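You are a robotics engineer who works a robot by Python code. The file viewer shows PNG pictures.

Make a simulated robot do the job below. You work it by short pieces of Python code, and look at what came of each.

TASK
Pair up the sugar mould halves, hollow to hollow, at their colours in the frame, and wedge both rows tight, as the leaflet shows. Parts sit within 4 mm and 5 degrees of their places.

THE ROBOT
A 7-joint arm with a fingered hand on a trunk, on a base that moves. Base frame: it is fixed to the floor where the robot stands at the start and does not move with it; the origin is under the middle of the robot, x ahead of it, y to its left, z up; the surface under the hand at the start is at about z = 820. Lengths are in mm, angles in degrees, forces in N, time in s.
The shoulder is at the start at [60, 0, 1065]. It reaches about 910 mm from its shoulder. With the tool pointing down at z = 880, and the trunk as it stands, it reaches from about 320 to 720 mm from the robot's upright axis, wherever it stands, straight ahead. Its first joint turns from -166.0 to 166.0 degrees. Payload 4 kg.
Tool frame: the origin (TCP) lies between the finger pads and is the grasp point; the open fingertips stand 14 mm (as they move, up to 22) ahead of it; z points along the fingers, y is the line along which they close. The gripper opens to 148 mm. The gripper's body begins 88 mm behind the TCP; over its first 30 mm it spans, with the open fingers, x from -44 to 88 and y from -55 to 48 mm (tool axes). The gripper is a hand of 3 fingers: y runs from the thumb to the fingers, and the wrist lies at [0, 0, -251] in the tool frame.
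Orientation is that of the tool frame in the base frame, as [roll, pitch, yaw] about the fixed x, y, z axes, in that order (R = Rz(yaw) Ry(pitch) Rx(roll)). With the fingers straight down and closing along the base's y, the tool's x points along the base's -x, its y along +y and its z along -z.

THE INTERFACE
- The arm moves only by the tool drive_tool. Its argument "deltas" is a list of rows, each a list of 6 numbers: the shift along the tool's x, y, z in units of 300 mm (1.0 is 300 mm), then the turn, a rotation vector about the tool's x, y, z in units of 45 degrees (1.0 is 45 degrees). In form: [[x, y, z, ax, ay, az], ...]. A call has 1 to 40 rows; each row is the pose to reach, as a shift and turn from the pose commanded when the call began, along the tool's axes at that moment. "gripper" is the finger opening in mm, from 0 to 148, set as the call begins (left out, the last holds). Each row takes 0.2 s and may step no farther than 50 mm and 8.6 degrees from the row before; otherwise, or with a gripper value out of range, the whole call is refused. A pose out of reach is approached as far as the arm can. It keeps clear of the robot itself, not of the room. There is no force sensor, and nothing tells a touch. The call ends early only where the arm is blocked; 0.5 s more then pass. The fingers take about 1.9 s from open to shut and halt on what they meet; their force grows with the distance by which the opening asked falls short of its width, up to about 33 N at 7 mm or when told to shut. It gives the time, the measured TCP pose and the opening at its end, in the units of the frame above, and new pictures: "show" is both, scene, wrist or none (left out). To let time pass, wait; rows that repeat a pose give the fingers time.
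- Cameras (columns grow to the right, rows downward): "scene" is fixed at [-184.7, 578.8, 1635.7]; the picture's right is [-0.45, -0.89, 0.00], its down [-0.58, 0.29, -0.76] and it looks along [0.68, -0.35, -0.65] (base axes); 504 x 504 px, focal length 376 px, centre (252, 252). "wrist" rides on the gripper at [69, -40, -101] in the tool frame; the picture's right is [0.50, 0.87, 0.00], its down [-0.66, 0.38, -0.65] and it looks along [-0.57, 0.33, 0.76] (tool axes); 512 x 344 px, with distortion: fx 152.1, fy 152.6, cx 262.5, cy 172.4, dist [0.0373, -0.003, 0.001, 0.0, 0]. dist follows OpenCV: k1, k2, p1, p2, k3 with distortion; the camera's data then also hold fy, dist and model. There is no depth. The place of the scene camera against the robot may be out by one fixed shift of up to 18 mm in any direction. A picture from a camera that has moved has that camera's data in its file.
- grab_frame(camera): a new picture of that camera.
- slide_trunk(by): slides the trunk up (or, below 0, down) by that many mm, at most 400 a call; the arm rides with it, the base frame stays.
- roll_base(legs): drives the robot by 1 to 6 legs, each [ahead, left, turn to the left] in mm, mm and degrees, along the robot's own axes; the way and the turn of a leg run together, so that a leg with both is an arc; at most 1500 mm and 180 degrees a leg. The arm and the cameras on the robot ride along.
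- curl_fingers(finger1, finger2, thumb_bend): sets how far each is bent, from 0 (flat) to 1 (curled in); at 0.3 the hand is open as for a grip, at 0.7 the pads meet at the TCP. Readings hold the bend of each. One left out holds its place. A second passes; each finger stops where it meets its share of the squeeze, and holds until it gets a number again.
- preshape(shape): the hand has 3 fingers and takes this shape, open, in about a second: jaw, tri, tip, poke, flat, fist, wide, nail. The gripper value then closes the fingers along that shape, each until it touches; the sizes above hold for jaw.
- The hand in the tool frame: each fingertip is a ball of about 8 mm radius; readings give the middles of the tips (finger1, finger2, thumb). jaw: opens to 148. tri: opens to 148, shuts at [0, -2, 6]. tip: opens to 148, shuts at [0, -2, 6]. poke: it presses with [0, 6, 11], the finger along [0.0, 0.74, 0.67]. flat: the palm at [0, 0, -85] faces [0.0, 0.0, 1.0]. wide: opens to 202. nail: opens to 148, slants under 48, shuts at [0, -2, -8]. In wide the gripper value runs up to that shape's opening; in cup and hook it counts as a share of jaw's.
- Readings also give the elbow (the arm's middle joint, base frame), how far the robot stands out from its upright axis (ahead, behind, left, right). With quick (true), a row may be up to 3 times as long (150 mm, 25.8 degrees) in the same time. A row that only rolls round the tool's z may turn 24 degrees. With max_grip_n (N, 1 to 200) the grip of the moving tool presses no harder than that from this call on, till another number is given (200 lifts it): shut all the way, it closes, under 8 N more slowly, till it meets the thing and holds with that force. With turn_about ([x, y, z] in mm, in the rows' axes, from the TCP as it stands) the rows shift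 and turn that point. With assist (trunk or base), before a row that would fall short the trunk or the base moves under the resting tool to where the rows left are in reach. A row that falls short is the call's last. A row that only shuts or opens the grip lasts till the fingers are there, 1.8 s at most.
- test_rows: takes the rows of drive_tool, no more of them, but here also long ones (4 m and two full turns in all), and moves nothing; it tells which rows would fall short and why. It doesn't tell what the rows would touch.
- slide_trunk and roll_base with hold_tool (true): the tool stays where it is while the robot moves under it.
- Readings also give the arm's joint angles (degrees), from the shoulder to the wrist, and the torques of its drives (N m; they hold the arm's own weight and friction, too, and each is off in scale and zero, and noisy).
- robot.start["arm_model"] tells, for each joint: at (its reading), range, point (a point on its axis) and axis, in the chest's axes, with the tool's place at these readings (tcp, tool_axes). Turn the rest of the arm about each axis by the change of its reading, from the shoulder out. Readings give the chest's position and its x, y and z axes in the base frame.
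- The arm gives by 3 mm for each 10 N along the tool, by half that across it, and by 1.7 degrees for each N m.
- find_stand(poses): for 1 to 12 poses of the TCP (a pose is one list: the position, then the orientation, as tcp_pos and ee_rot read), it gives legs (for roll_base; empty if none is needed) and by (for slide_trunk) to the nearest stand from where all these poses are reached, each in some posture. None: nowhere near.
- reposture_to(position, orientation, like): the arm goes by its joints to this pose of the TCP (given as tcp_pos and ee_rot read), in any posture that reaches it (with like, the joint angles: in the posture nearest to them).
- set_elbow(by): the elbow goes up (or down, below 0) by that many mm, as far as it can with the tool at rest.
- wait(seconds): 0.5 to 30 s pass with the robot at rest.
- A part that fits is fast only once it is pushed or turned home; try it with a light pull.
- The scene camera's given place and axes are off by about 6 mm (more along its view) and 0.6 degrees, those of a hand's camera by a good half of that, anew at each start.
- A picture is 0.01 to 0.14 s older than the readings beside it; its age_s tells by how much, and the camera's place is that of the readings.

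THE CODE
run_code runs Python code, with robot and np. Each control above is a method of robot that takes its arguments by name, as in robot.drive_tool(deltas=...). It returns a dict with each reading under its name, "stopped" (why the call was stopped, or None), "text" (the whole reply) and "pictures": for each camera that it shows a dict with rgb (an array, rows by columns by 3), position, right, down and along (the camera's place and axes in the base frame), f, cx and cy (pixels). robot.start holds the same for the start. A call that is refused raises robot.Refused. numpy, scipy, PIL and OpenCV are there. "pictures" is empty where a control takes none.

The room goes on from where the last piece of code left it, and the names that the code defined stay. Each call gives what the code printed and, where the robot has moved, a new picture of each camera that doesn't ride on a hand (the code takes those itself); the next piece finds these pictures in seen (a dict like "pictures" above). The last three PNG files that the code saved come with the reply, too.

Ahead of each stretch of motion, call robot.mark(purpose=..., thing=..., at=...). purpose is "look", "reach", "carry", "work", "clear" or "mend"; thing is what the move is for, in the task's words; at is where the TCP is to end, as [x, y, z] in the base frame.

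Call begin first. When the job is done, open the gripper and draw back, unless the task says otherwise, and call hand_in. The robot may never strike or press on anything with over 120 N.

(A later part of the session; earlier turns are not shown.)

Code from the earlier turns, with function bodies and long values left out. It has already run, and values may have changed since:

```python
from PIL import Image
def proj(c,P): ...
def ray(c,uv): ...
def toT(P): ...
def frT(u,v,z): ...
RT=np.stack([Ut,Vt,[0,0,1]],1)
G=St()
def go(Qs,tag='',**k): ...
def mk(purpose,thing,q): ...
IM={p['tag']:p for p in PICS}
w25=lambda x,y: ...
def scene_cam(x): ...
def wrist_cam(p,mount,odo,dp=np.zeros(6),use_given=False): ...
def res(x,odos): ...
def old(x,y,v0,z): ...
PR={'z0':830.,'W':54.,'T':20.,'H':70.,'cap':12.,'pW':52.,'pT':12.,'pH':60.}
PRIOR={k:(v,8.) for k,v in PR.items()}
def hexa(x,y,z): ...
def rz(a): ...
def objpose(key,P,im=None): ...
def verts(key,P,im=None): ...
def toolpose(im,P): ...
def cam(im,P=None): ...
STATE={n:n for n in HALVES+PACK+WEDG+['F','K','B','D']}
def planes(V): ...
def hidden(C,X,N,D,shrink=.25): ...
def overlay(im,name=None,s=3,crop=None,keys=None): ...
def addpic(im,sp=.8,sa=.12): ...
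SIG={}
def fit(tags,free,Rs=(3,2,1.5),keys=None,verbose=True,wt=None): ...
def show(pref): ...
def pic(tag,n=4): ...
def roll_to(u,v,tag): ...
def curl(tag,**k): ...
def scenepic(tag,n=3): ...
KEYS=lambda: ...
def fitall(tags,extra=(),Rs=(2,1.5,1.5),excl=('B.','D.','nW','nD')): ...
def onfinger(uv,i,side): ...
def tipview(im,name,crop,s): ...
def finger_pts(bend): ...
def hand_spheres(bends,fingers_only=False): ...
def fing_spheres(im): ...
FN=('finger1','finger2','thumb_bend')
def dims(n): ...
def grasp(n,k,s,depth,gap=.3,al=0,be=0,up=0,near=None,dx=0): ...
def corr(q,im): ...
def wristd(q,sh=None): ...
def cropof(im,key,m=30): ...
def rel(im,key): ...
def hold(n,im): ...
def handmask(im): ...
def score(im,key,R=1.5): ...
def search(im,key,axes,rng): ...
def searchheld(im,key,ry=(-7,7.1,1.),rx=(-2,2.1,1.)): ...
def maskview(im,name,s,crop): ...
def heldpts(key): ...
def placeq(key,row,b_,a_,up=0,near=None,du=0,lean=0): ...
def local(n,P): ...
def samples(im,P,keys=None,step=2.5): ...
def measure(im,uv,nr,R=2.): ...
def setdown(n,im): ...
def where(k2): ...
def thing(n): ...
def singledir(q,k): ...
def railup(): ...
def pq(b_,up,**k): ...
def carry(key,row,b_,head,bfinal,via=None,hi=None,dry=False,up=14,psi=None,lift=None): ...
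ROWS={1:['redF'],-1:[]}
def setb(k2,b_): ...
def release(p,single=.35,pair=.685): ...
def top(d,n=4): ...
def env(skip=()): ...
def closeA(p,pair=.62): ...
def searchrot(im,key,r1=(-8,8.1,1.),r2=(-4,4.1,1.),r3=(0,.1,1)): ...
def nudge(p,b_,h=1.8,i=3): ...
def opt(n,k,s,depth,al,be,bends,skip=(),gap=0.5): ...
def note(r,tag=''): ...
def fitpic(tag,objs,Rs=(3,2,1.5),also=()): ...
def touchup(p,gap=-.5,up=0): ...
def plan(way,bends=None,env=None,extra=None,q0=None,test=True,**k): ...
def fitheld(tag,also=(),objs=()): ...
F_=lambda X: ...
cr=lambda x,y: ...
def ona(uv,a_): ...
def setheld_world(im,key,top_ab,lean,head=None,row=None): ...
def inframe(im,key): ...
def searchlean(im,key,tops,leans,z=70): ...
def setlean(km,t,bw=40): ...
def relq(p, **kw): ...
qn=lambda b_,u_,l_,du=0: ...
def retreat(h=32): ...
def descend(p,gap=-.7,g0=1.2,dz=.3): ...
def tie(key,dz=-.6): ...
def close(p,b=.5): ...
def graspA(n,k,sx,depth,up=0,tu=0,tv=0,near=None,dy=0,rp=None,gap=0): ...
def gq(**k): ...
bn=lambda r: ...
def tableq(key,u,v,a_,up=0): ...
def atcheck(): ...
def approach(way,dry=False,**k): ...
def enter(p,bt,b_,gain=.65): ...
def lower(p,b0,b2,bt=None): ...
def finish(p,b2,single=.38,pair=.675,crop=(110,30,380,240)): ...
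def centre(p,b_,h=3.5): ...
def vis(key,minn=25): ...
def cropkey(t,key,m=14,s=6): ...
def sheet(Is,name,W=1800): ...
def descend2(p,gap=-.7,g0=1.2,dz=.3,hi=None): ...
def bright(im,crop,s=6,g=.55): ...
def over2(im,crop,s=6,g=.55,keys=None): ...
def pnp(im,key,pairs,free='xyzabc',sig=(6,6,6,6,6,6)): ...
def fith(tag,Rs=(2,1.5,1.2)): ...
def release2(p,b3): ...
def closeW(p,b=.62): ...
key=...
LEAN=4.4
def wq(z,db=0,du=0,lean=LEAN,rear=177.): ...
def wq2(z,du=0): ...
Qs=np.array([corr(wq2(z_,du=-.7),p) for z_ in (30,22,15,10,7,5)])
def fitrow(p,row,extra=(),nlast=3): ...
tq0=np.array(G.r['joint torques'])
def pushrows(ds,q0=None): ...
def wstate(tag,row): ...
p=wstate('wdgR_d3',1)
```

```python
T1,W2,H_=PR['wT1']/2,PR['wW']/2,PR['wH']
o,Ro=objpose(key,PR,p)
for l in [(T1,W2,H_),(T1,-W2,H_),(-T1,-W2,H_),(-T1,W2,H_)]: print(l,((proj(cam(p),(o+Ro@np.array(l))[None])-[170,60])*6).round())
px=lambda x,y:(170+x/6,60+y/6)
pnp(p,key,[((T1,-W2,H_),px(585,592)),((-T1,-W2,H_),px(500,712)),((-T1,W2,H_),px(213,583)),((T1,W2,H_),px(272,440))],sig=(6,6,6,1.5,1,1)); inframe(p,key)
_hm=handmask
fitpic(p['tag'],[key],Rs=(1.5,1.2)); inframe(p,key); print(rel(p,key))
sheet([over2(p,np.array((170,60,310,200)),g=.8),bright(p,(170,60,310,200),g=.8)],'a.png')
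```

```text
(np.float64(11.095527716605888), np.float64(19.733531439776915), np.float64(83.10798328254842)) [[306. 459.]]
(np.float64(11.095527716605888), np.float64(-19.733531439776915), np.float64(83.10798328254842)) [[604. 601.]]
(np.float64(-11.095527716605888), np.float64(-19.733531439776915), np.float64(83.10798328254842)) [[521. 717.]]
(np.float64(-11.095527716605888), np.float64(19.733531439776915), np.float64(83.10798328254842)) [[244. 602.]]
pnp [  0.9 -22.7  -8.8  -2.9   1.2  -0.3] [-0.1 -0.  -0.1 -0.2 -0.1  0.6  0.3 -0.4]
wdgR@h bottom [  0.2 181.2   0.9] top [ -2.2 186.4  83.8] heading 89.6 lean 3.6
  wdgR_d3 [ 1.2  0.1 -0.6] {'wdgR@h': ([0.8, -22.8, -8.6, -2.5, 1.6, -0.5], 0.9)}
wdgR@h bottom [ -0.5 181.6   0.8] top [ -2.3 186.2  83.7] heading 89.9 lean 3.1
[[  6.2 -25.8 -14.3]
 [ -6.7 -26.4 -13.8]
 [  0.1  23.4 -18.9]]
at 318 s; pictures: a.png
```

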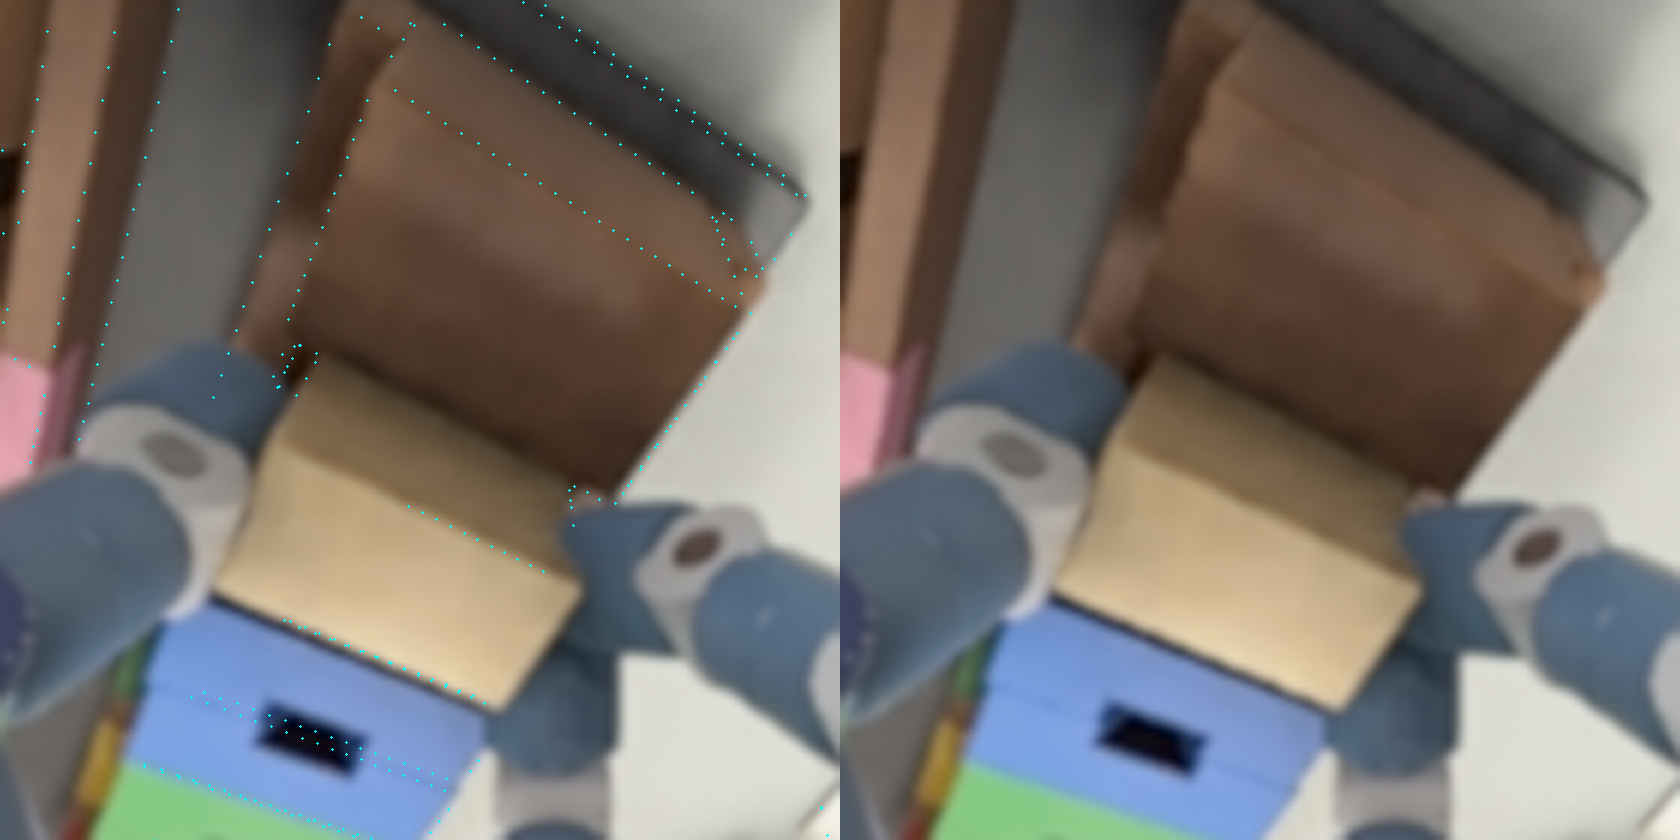

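```python
def cropK(t,pts,m=16,s=8,g=.5):
    im=IM[t]; uv=proj(cam(im),pts); x0,y0=np.maximum(uv.min(0)-m,0).astype(int); x1,y1=np.minimum(uv.max(0)+m,im['rgb'].shape[1::-1]).astype(int)
    print(t,(x0,y0,x1,y1)); return bright(im,(x0,y0,x1,y1),s,g)
Is=[]
for t,v_,u_ in [('redN_at',-201,793),('yelR_pre',-201,755),('oraR_at',-201,793),('oraR_pre',-201,793),('whiL_down',-144,754),('whiN_down',-144,754),('yelR_down',-144,754),('pnkR_down',-144,754)]:
    try: Is.append(cropK(t,np.array([frT(u_,v_,832),frT(u_+(-15 if u_<770 else 15),v_-12,832),frT(u_,v_+12,866),frT(u_+(-15 if u_<770 else 15),v_+12,832)])))
    except Exception as e: print(t,e)
sheet(Is,'b.png')
```

```text
redN_at (np.int64(333), np.int64(0), np.int64(400), np.int64(-22))
yelR_pre (np.int64(351), np.int64(11), np.int64(445), np.int64(73))
oraR_at (np.int64(191), np.int64(135), np.int64(249), np.int64(190))
oraR_pre (np.int64(194), np.int64(120), np.int64(248), np.int64(171))
whiL_down (np.int64(367), np.int64(155), np.int64(438), np.int64(207))
whiN_down (np.int64(353), np.int64(166), np.int64(419), np.int64(219))
yelR_down (np.int64(346), np.int64(138), np.int64(414), np.int64(189))
pnkR_down (np.int64(314), np.int64(194), np.int64(368), np.int64(245))
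at 318 s; pictures: none, as the robot has not moved
```

```python
sheet(Is[1:],'c.png'); print([I.shape for I in Is])
```

```text
[(2576, 536, 3), (496, 752, 3), (440, 464, 3), (408, 432, 3), (416, 568, 3), (424, 528, 3), (408, 544, 3), (408, 432, 3)]
at 318 s; pictures: c.png
```

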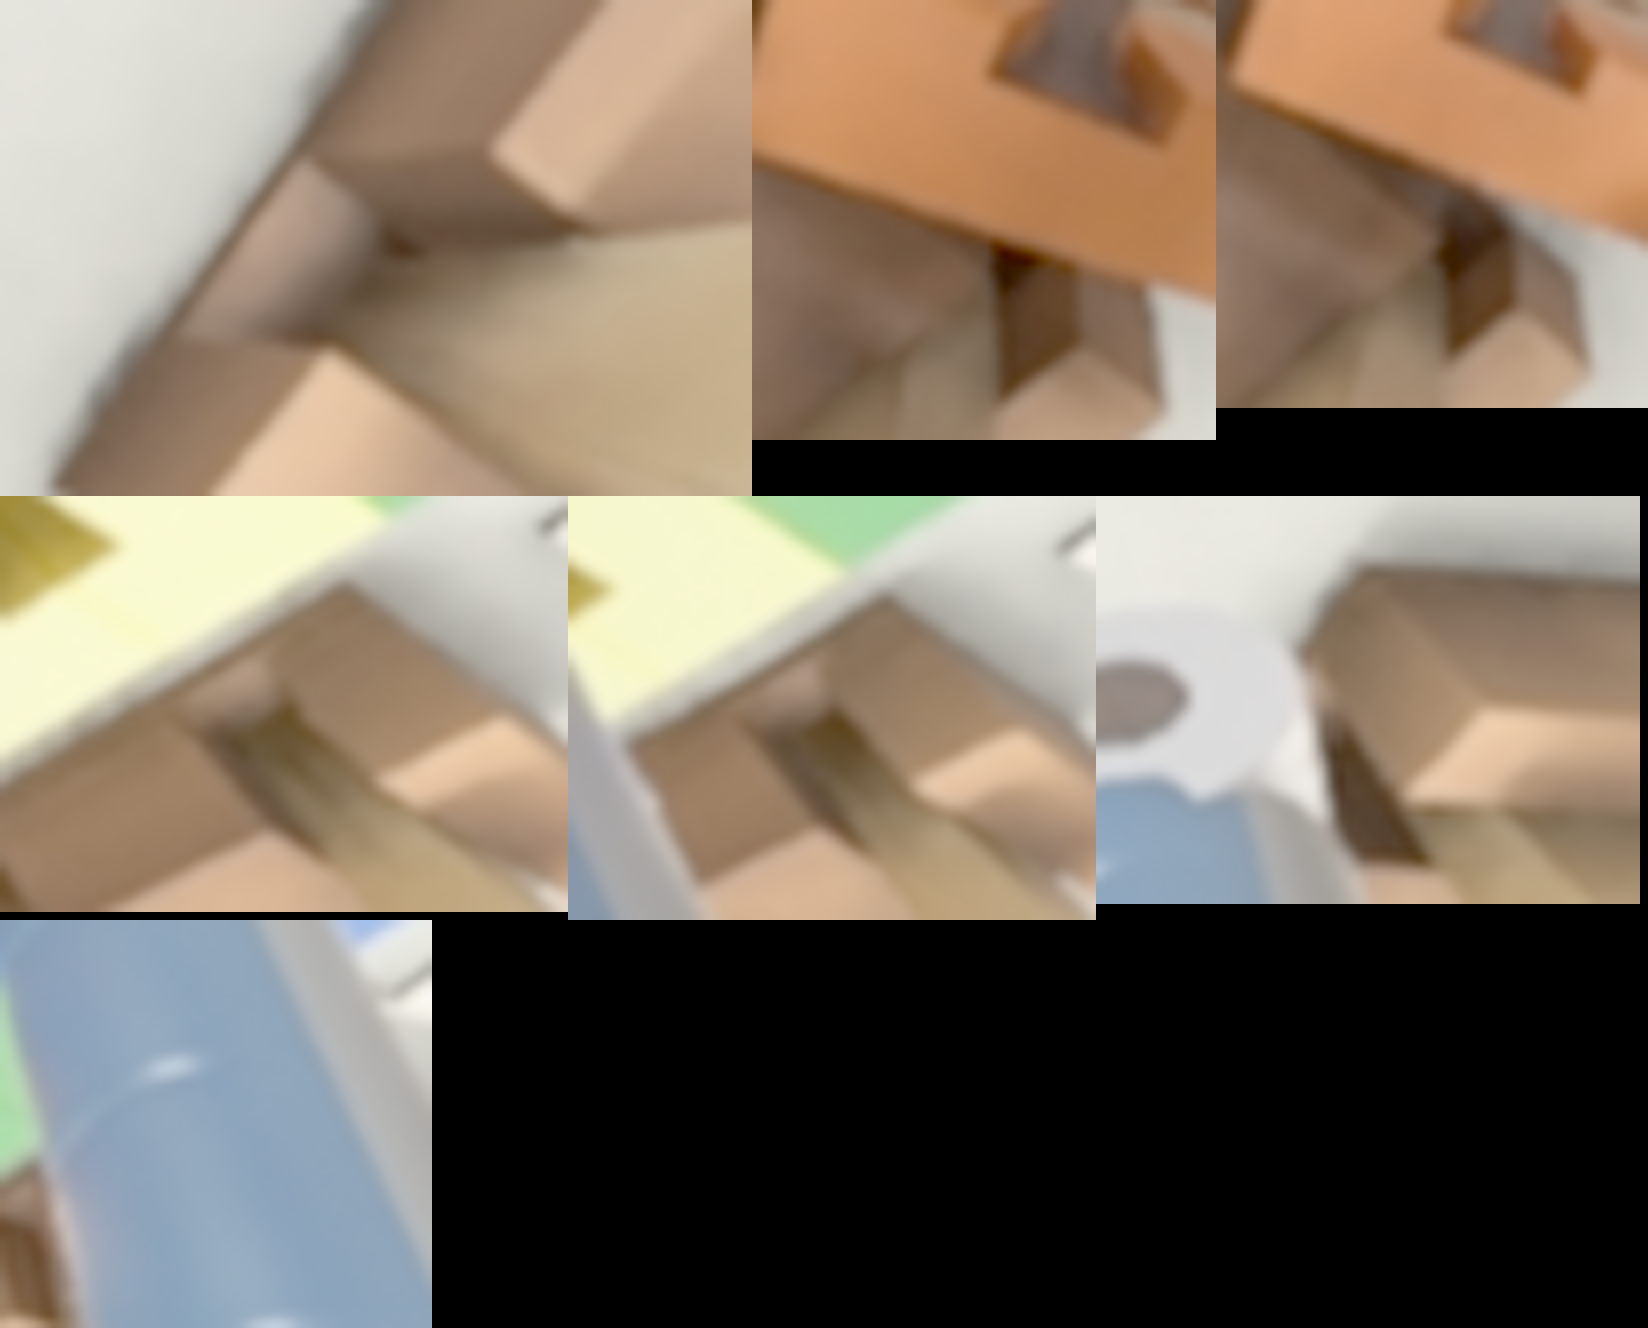

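```python
def onplane(t,uv,axis,val):
    c=cam(IM[t]); d=ray(c,np.array([uv],float))[0]; C=toT(c['position'])[0]; dT=RT.T@d; s=(val-C[axis])/dT[axis]; return (C+s*dT).round(1)
uK=PR['K.u']-PR['K.D']/2
for t,o_,pts in [('yelR_pre',(351,11),[(305,160),(180,340),(55,482),(490,155),(330,350)]),('whiL_down',(367,155),[(175,715-496),(265,660-496),(345,580-496),(378,785-496),(265,830-496)]),('whiN_down',(353,166),[(740-568,715-496),(820-568,665-496),(885-568,595-496),(915-568,790-496)])]:
    print(t,toT(cam(IM[t])['position'])[0].round(),[onplane(t,(o_[0]+x/8,o_[1]+y/8),0,uK).tolist() for x,y in pts])
uw=PR['wdgL.u']-PR['wW']/2
for t,o_,pts in [('yelR_pre',(351,11),[(385,255),(335,310)]),('whiL_down',(367,155),[(290,705-496),(228,740-496)]),('whiN_down',(353,166),[(838-568,705-496),(783-568,735-496)])]:
    print(t,[onplane(t,(o_[0]+x/8,o_[1]+y/8),0,uw).tolist() for x,y in pts])
```

```text
yelR_pre [ 630. -240. 1036.] [[738.8, -192.3, 838.0], [738.8, -209.6, 838.8], [738.8, -226.0, 833.5], [738.8, -192.8, 867.8], [738.8, -208.7, 867.0]]
whiL_down [ 482. -102. 1009.] [[738.8, -151.8, 839.4], [738.8, -135.2, 838.9], [738.8, -118.1, 833.3], [738.8, -136.2, 868.4], [738.8, -152.9, 866.7]]
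whiN_down [ 482.  -87. 1012.] [[738.8, -151.4, 839.8], [738.8, -134.6, 839.2], [738.8, -118.6, 833.5], [738.8, -136.0, 868.9]]
yelR_pre [[754.2, -195.0, 839.7], [754.2, -200.5, 838.4]]
whiL_down [[754.2, -139.4, 839.2], [754.2, -150.7, 839.3]]
whiN_down [[754.2, -139.6, 838.3], [754.2, -151.0, 838.2]]
at 318 s; pictures: none, as the robot has not moved
```

```python
dH=PR['wH']-80.; PR['wH']=80.; PR['wZ']=5.6; PR['wT0']=10.0; PR['wS']=0.; PR['wT1']=22.1
p=pic('wdgR_d3b',8)
Image.fromarray(bright(p,(150,120,300,270),s=8,g=1.1)).save('a.png')
Image.fromarray(bright(IM['wdgR_d2'],(150,120,300,270),s=8,g=1.1)).save('b.png')
```

```text
at 318 s; pictures: a.png, b.png
```

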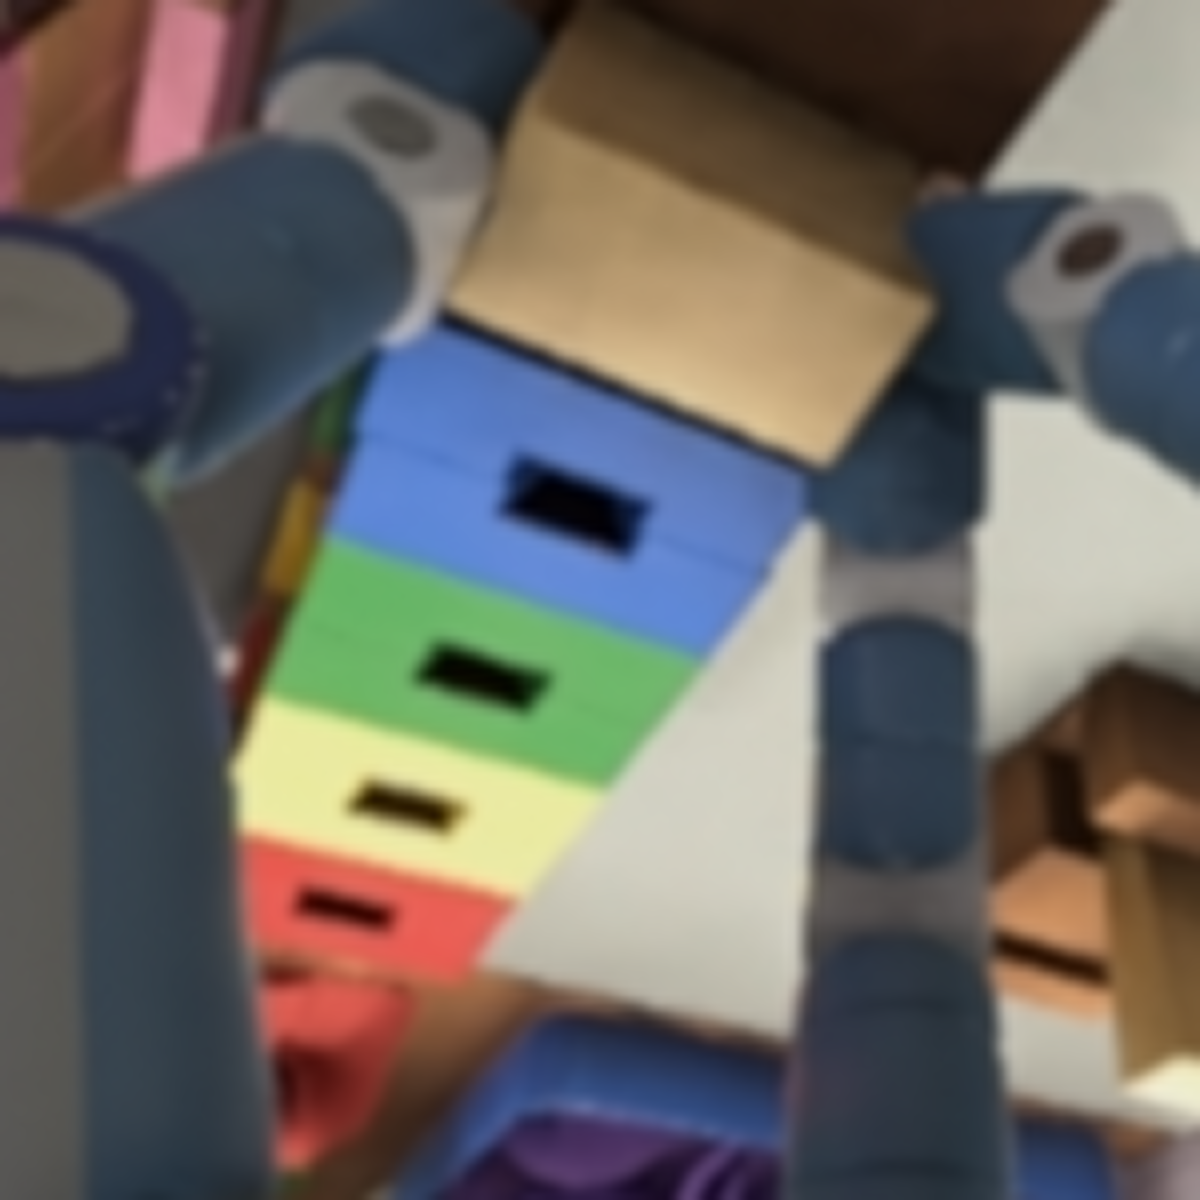

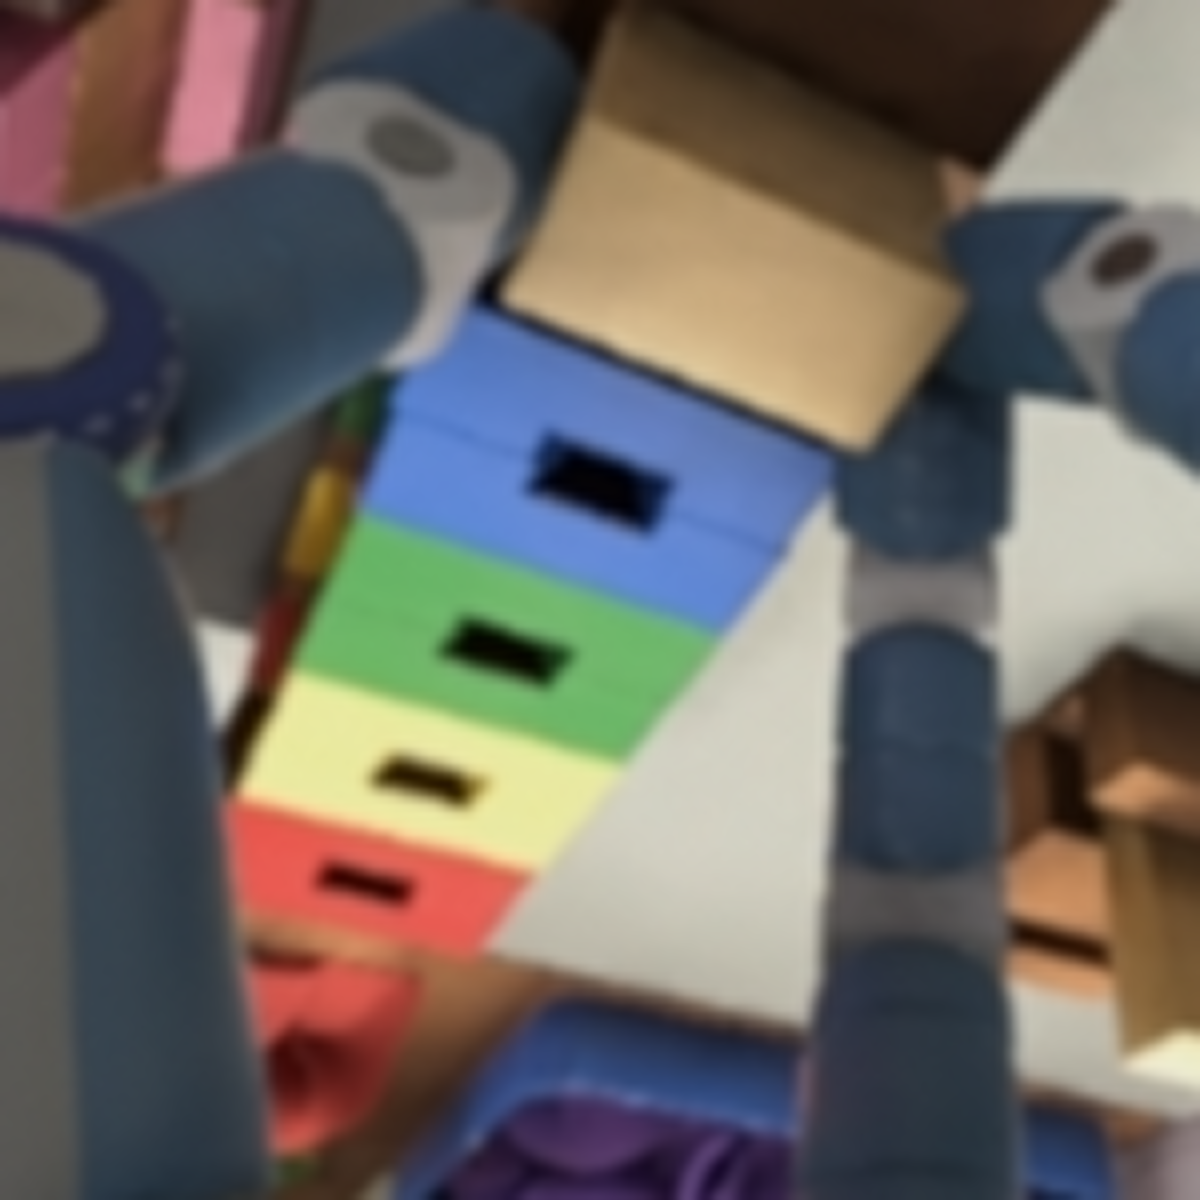

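```python
mk('work','wedge',np.array([589,0,940,90,0,0.]))
go(np.array([G.q+[0,.3,3.5,0,0,0],G.q+[0,.5,6.5,0,0,0]]),'ease')
curl('open',**dict(zip(FN,(.68,.68,.47))))
# the wedge as a standing part
def standwedge(n,row,du,btop,ztop,lean=4.3):
    k2=n+'@f'; oF,RF=objpose('F',PR); L=np.radians(lean); bot=np.array([row*PR['F.pitch']/2+du,btop-PR['wH']*np.sin(L),ztop-PR['wH']*np.cos(L)]); c=toT(oF+RF@bot)[0]
    for k,v,s_ in (('u',c[0],2),('v',c[1],2),('a',90+PR['F.a'],1),('z',bot[2],2.5),('t',lean,.3)): PR[k2+'.'+k]=float(v); PRIOR[k2+'.'+k]=(float(v),s_)
    STATE[n]=k2; return k2
def wtop(k2):
    o,Ro=objpose(k2,PR); oF,RF=objpose('F',PR); x=(o+Ro[:,2]*PR['wH']-oF)@RF; return x-[np.sign(x[0])*PR['F.pitch']/2,0,PR['F.floor']]
kA=standwedge('wdgR',1,-1.5,185.6,83); setb(STATE['pakF'],167.4); setb(STATE['bluL'],150.1); setb(STATE['bluR'],130.1); print(wtop(kA))
q0=G.q.copy(); qa=np.array([590.5,1.5,951,90,0,-4.3])
Qs=plan([(q0+[4,0,1,0,0,0],2),(q0+[4,1,30,0,0,0],6),(qa,0)],env=env(),v0=5,v1=8); print(Qs.round())
```

```text
ease t 318.9  meas [608.5   0.5 920.   89.5   0.1  -1.5] err [-0.4  0.   1.2] q7 -22.2
open t 320.1  meas [608.3   0.5 918.8  89.5   0.2  -1.6] err [-0.7 -0.   0. ] q7 -22.3
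  bend [0.68, 0.68, 0.46] tips [[10.0, 5.7, 5.4], [-9.7, 6.7, 5.9], [-0.1, -53.4, 6.4]] open 45.3
[ -1.5 185.6  83. ]
5 rows; clear {'wdgR': 0.4, 'bluL': 1.8, 'pakF': 3.1, 'F14': 12.5, 'bluR': 20.4} board 120 wall 325
[[613.   1. 922.  89.   0.  -2.]
 [613.   1. 931.  89.   0.  -2.]
 [613.   1. 946.  89.   0.  -2.]
 [599.   1. 950.  90.   0.  -3.]
 [590.   2. 951.  90.   0.  -4.]]
at 320 s; pictures: scene
```

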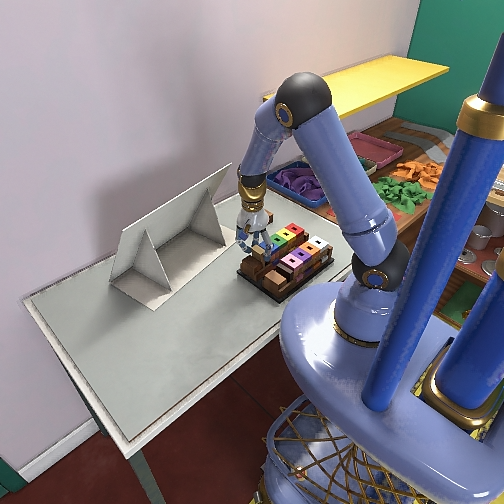

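```python
Qs=plan([(q0+[3,0,1,0,0,0],2),(q0+[3,1,30,0,0,0],6),(qa,0)],env=env(),v0=5,v1=8); go(Qs,'above')
def fitend(tag,row,kw,n=6):
    p=pic(tag,n); p['state'].pop('D'); ks=[STATE[m] for m in ROWS[row][-3:]]
    fit([tag],[tag+':'+c for c in 'xyzabc'],Rs=(3,2.5,1.5),keys=set(p['state'].values())-{'B',kw,ks[-1]},verbose=False)
    fit([tag],[tag+':'+c for c in 'xyzabc']+[k_+'.'+c for k_ in ks for c in 'uva']+[kw+'.'+c for c in 'uvaz'],Rs=(3,2,1.5,1.2),keys=set(p['state'].values())-{'B'})
    print({k_:where(k_).round(1).tolist() for k_ in ks},'wedge top',wtop(kw),round(PR[kw+'.a'],1),'sig z',round(SIG[kw+'.z'],2),'score',round(score(p,kw),2)); return p
p=fitend('wA_above',1,kA)
sheet([over2(p,np.array((170,60,310,200)),g=.8),bright(p,(170,60,310,200),g=.8)],'a.png')
```

```text
5 rows; clear {'wdgR': -0.1, 'bluL': 1.9, 'pakF': 3.5, 'F14': 12.9, 'bluR': 20.5} board 122 wall 326
above t 321.6  meas [589.3   1.  951.9  90.1  -0.3  -4.1] err [-1.2 -0.5  0.9] q7 -17.0
fit {'wA_above': (1024, 0.27)}
{'bluR@f': [1.0, 130.2, 89.6], 'bluL@f': [0.0, 149.6, -89.8], 'pakF@f': [0.5, 167.3, -88.6]} wedge top [ -1.6 185.7  82.9] 90.3 sig z 1.16 score 0.6
at 322 s; pictures: scene, a.png
```

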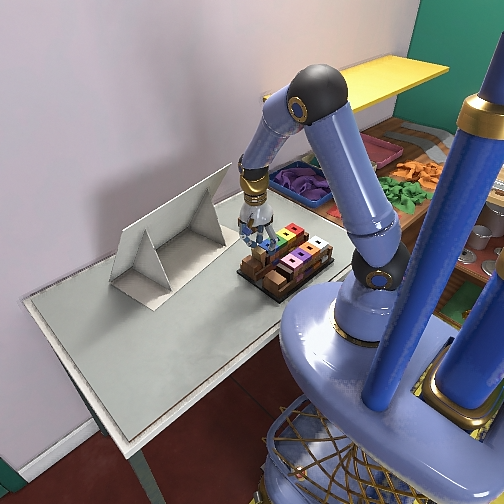

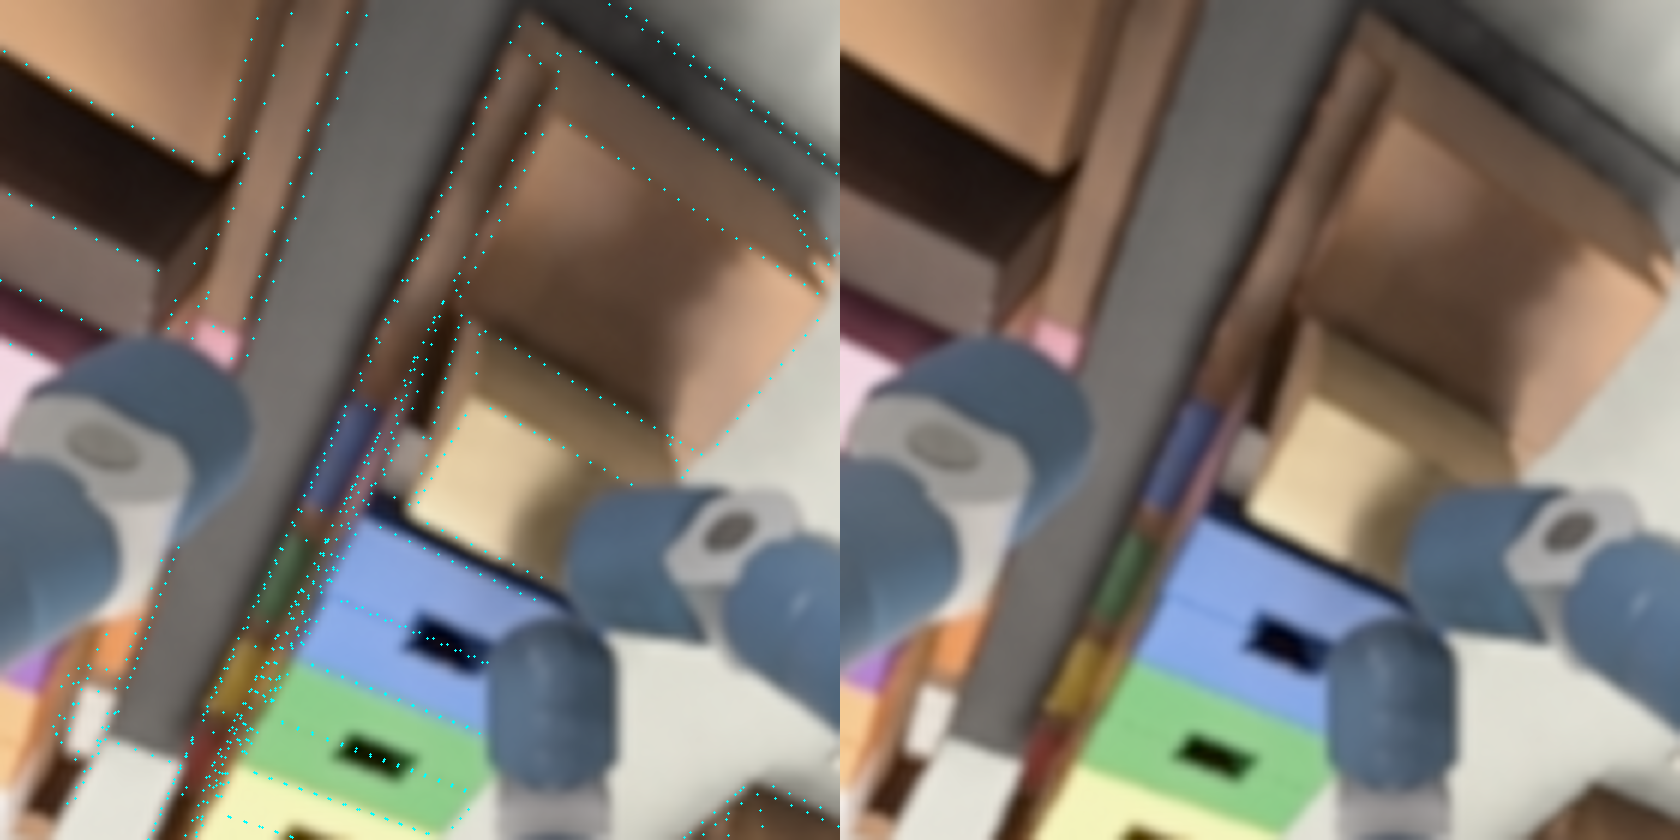

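```python
curl('shut',**dict(zip(FN,(.71,.71,.71))))
if G.r['fingertips'][2][1]<-11: note(robot.wait(seconds=.6),'wait'); print(G.r['fingertips'])
tq0=np.array(G.r['joint torques'])
o,Ro=objpose(kA,PR); tp=toT(o+Ro[:,2]*PR['wH'])[0]; print(tp)
def pressq(h,tp): return np.array([tp[0],tp[1]+h*.075,tp[2]+h,90,0,-4.3])
OFF=corr(np.zeros(6),p); OFF[3:]=0; print(OFF)
def force():
    d=np.array(G.r['joint torques'])-tq0; print('  dtorque',d.round(1),'give',round(G.m[2]-G.q[2],1),'tips',G.r['fingertips'])
go(np.array([pressq(h_,tp)+OFF for h_ in (18,14,10,6,3)]),'press'); force()
pp=pic('wA_p1'); Image.fromarray(bright(pp,(170,60,330,220),g=.8)).save('a.png')
```

```text
shut t 322.8  meas [589.3   1.  951.8  90.1   0.2  -4.4] err [-1.2 -0.5  0.8] q7 -16.5
  bend [0.7, 0.7, 0.7] tips [[7.1, 3.9, 6.8], [-7.1, 3.9, 6.6], [0.5, -7.8, 5.9]] open 0.0
[588.5   0.9 926.5]
[ 1.1  0.  -0.8  0.   0.   0. ]
press t 324.3  meas [586.8   1.  939.4  90.1   0.3  -4.5] err [-2.8 -0.2 10.8] q7 -17.7
  dtorque [ 0.2  7.2  1.2  4.   0.1 -0.7  0. ] give 10.8 tips [[6.8, 4.2, 5.0], [-6.1, 4.0, 4.6], [-0.3, -6.4, 5.2]]
at 324 s; pictures: scene, a.png
```

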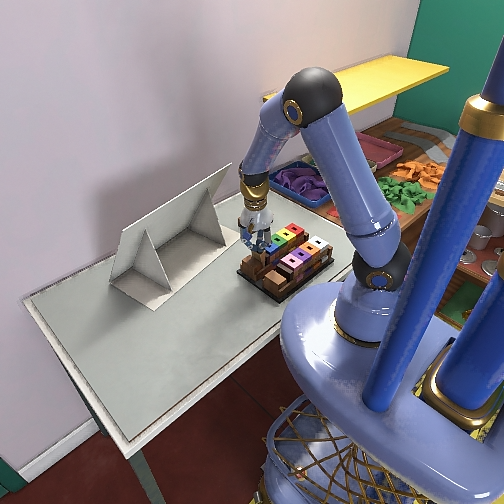

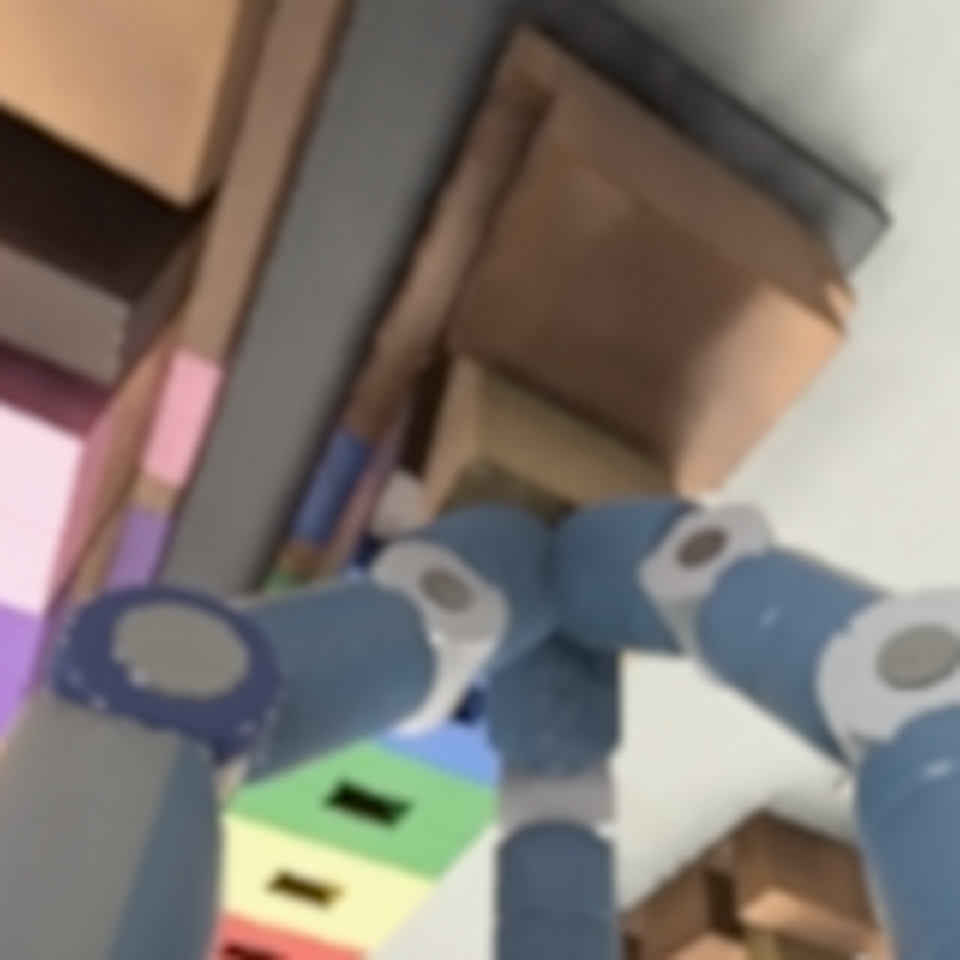

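```python
go(np.array([pressq(h_,tp)+OFF for h_ in (0,-3,-3)]),'press'); force()
pp2=pic('wA_p2')
for t in ('wA_p1','wA_p2'):
    IM[t]['state'].pop('D',None); 
    for c in 'uvaz': PRIOR[kA+'.'+c]=(PR[kA+'.'+c],.3 if c!='z' else 2.5)
    fit([t],[t+':'+c for c in 'xyzabc']+[kA+'.'+c for c in 'uvaz'],Rs=(2.5,1.5,1.2),keys=set(IM[t]['state'].values())-{'B'},verbose=False); print(t,toT(toolpose(IM[t],PR)[0])[0],wtop(kA),SIG[kA+'.z'])
sheet([bright(pp,(170,60,310,220),g=.8),bright(pp2,(170,60,310,220),g=.8)],'a.png')
```

```text
press t 325.4  meas [590.7   1.4 935.3  90.1   0.5  -4.4] err [ 1.1  0.7 12.7] q7 -18.2
  dtorque [ 0.4 11.9  2.7  9.4  0.1  0.9  0. ] give 12.7 tips [[5.8, 1.7, 5.0], [-6.2, 2.1, 5.4], [-0.4, -8.0, 5.1]]
wA_p1 [588.6   1.5 938.3] [ -1.4 185.8  81.8] 0.6508162749046078
wA_p2 [590.8   1.3 935.5] [ -1.  185.9  80.3] 0.6515944415023659
at 325 s; pictures: scene, a.png
```

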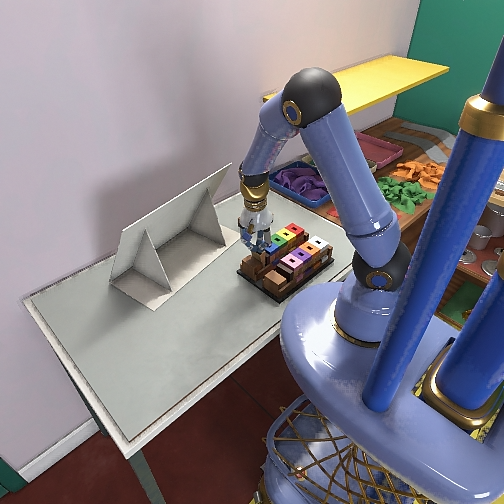

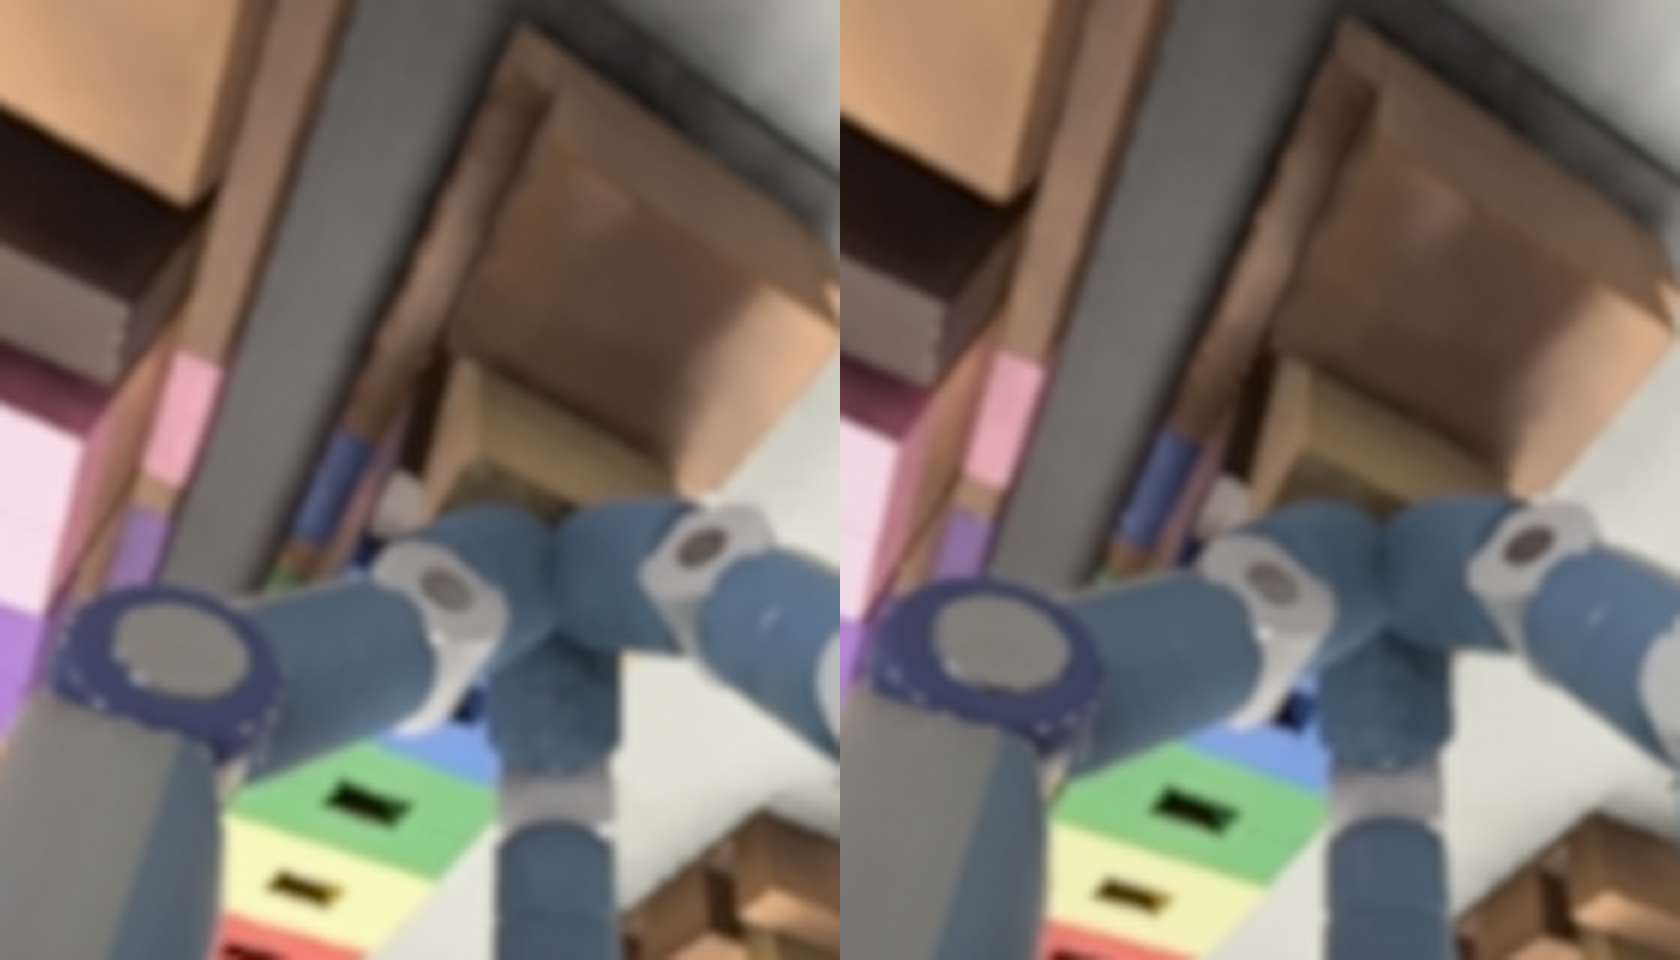

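```python
go(np.array([pressq(h_,tp)+OFF for h_ in (-5.5,-8)]),'press'); force()
pp3=pic('wA_p3')
def ptop(t,kw):
    IM[t]['state'].pop('D',None); 
    for c in 'uvaz': PRIOR[kw+'.'+c]=(PR[kw+'.'+c],.3 if c!='z' else 2.5)
    fit([t],[t+':'+c for c in 'xyzabc']+[kw+'.'+c for c in 'uvaz'],Rs=(2.5,1.5,1.2),keys=set(IM[t]['state'].values())-{'B'},verbose=False); print(t,toT(toolpose(IM[t],PR)[0])[0],wtop(kw),round(SIG[kw+'.z'],2))
ptop('wA_p3',kA)
sheet([bright(pp2,(170,60,310,220),g=.8),bright(pp3,(170,60,310,220),g=.8)],'a.png')
```

```text
press t 326.0  meas [589.1   1.4 934.6  90.1   0.9  -4.4] err [-0.5  1.  17. ] q7 -18.2
  dtorque [ 1.3 16.2  3.6 11.1  0.1  1.  -0. ] give 17.0 tips [[5.8, 1.7, 4.1], [-6.2, 1.9, 3.8], [0.0, -7.3, 4.0]]
wA_p3 [591.    1.3 934.9] [ -0.8 185.9  80.2] 0.65
at 326 s; pictures: scene, a.png
```

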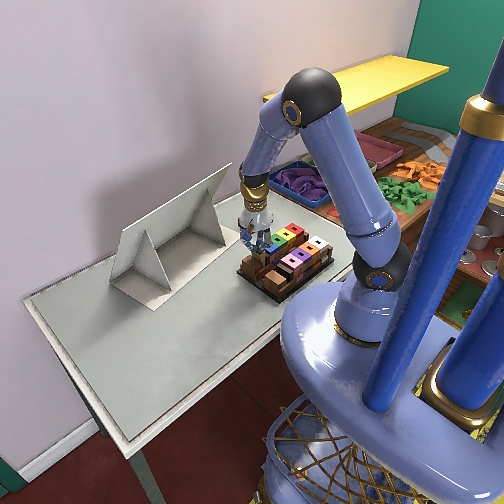

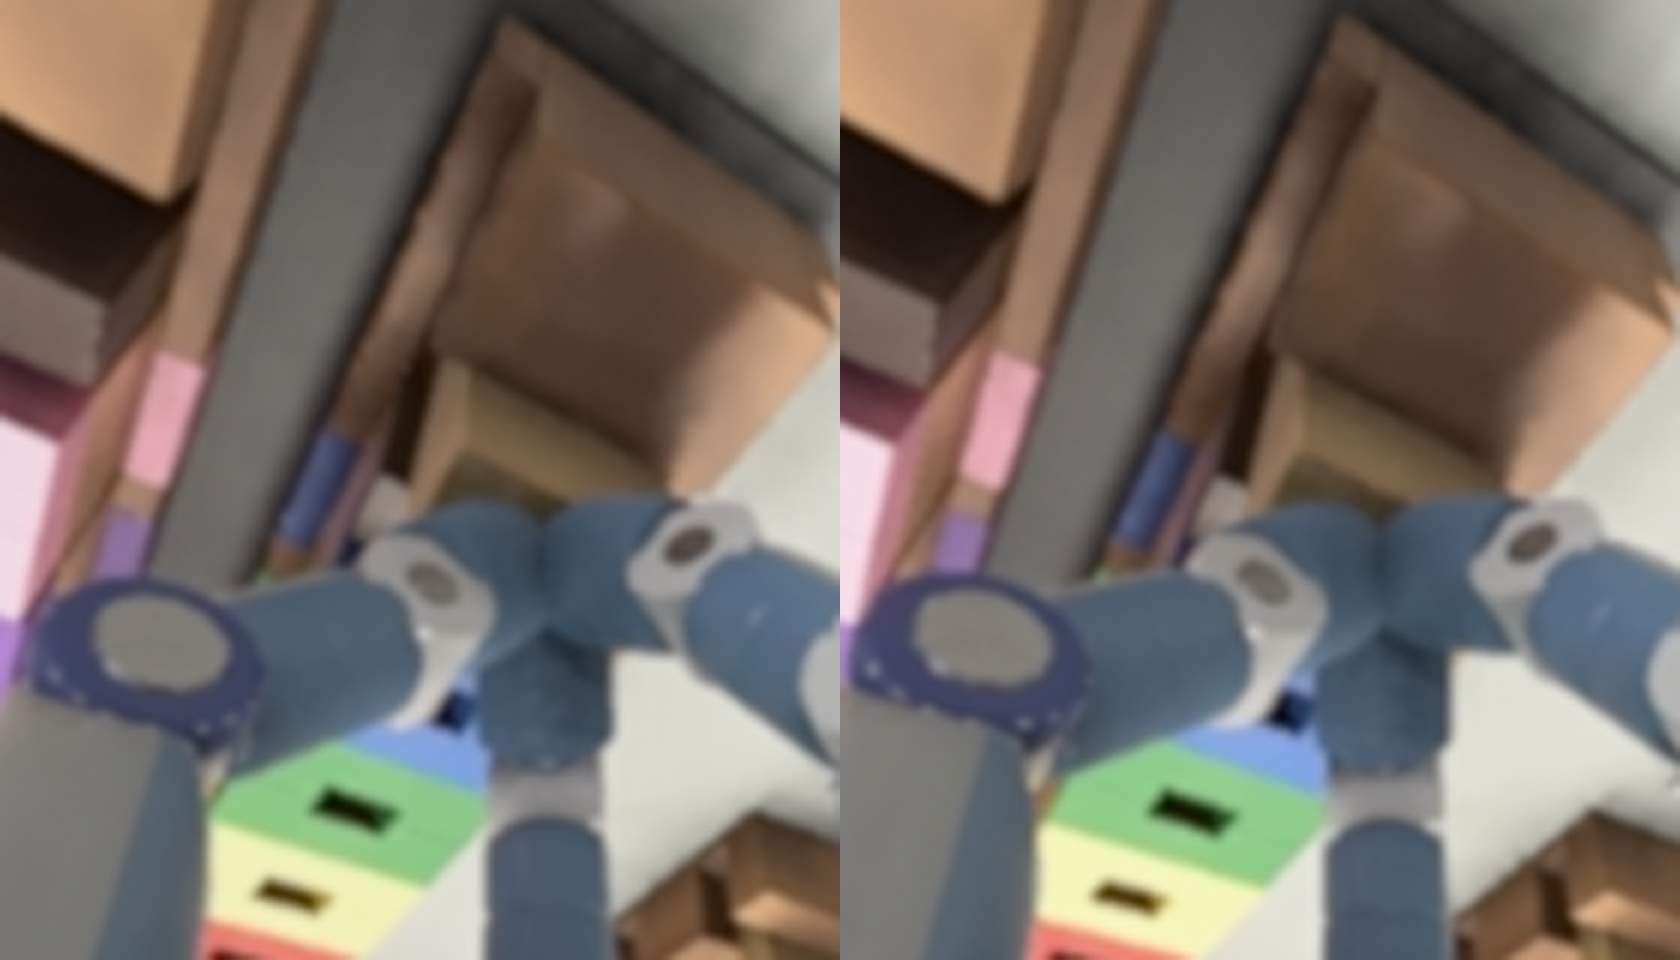

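```python
o,Ro=objpose(kA,PR); tp=toT(o+Ro[:,2]*PR['wH'])[0]
go(np.array([pressq(h_,tp)+OFF for h_ in (2,10,17,21)]),'ease',max_grip_n=4); G.force=4
curl('thumb',thumb_bend=.45)
if G.r['fingertips'][2][1]>-51: note(robot.wait(seconds=.6),'wait'); print(G.r['fingertips'])
p=fitend('wA_home',1,kA)
sheet([over2(p,np.array((170,60,310,200)),g=.8),bright(p,(170,60,310,200),g=.8)],'a.png')
```

```text
ease t 327.3  meas [589.9   1.7 944.1  90.1   0.1  -4.4] err [-0.5 -1.1  0.2] q7 -16.8
thumb t 328.5  meas [589.9   1.8 943.7  90.1   0.1  -4.4] err [-0.5 -1.  -0.2] q7 -16.8
  bend [0.7, 0.71, 0.65] tips [[7.2, 2.6, 4.6], [-6.7, 1.0, 4.9], [0.3, -16.2, 5.4]] open 4.8
wait t 329.1  meas [589.9   1.8 943.6  90.1   0.1  -4.4] err [-0.5 -1.  -0.3] q7 -16.8
[[7.2, 2.6, 4.6], [-6.7, 1.0, 4.9], [-0.3, -23.0, 5.5]]
fit {'wA_home': (823, 0.23)}
{'bluR@f': [0.3, 129.7, 89.6], 'bluL@f': [0.6, 149.5, -90.0], 'pakF@f': [-0.5, 167.3, -89.9]} wedge top [ -0.9 185.9  80.7] 90.2 sig z 0.66 score 0.67
at 329 s; pictures: scene, a.png
```

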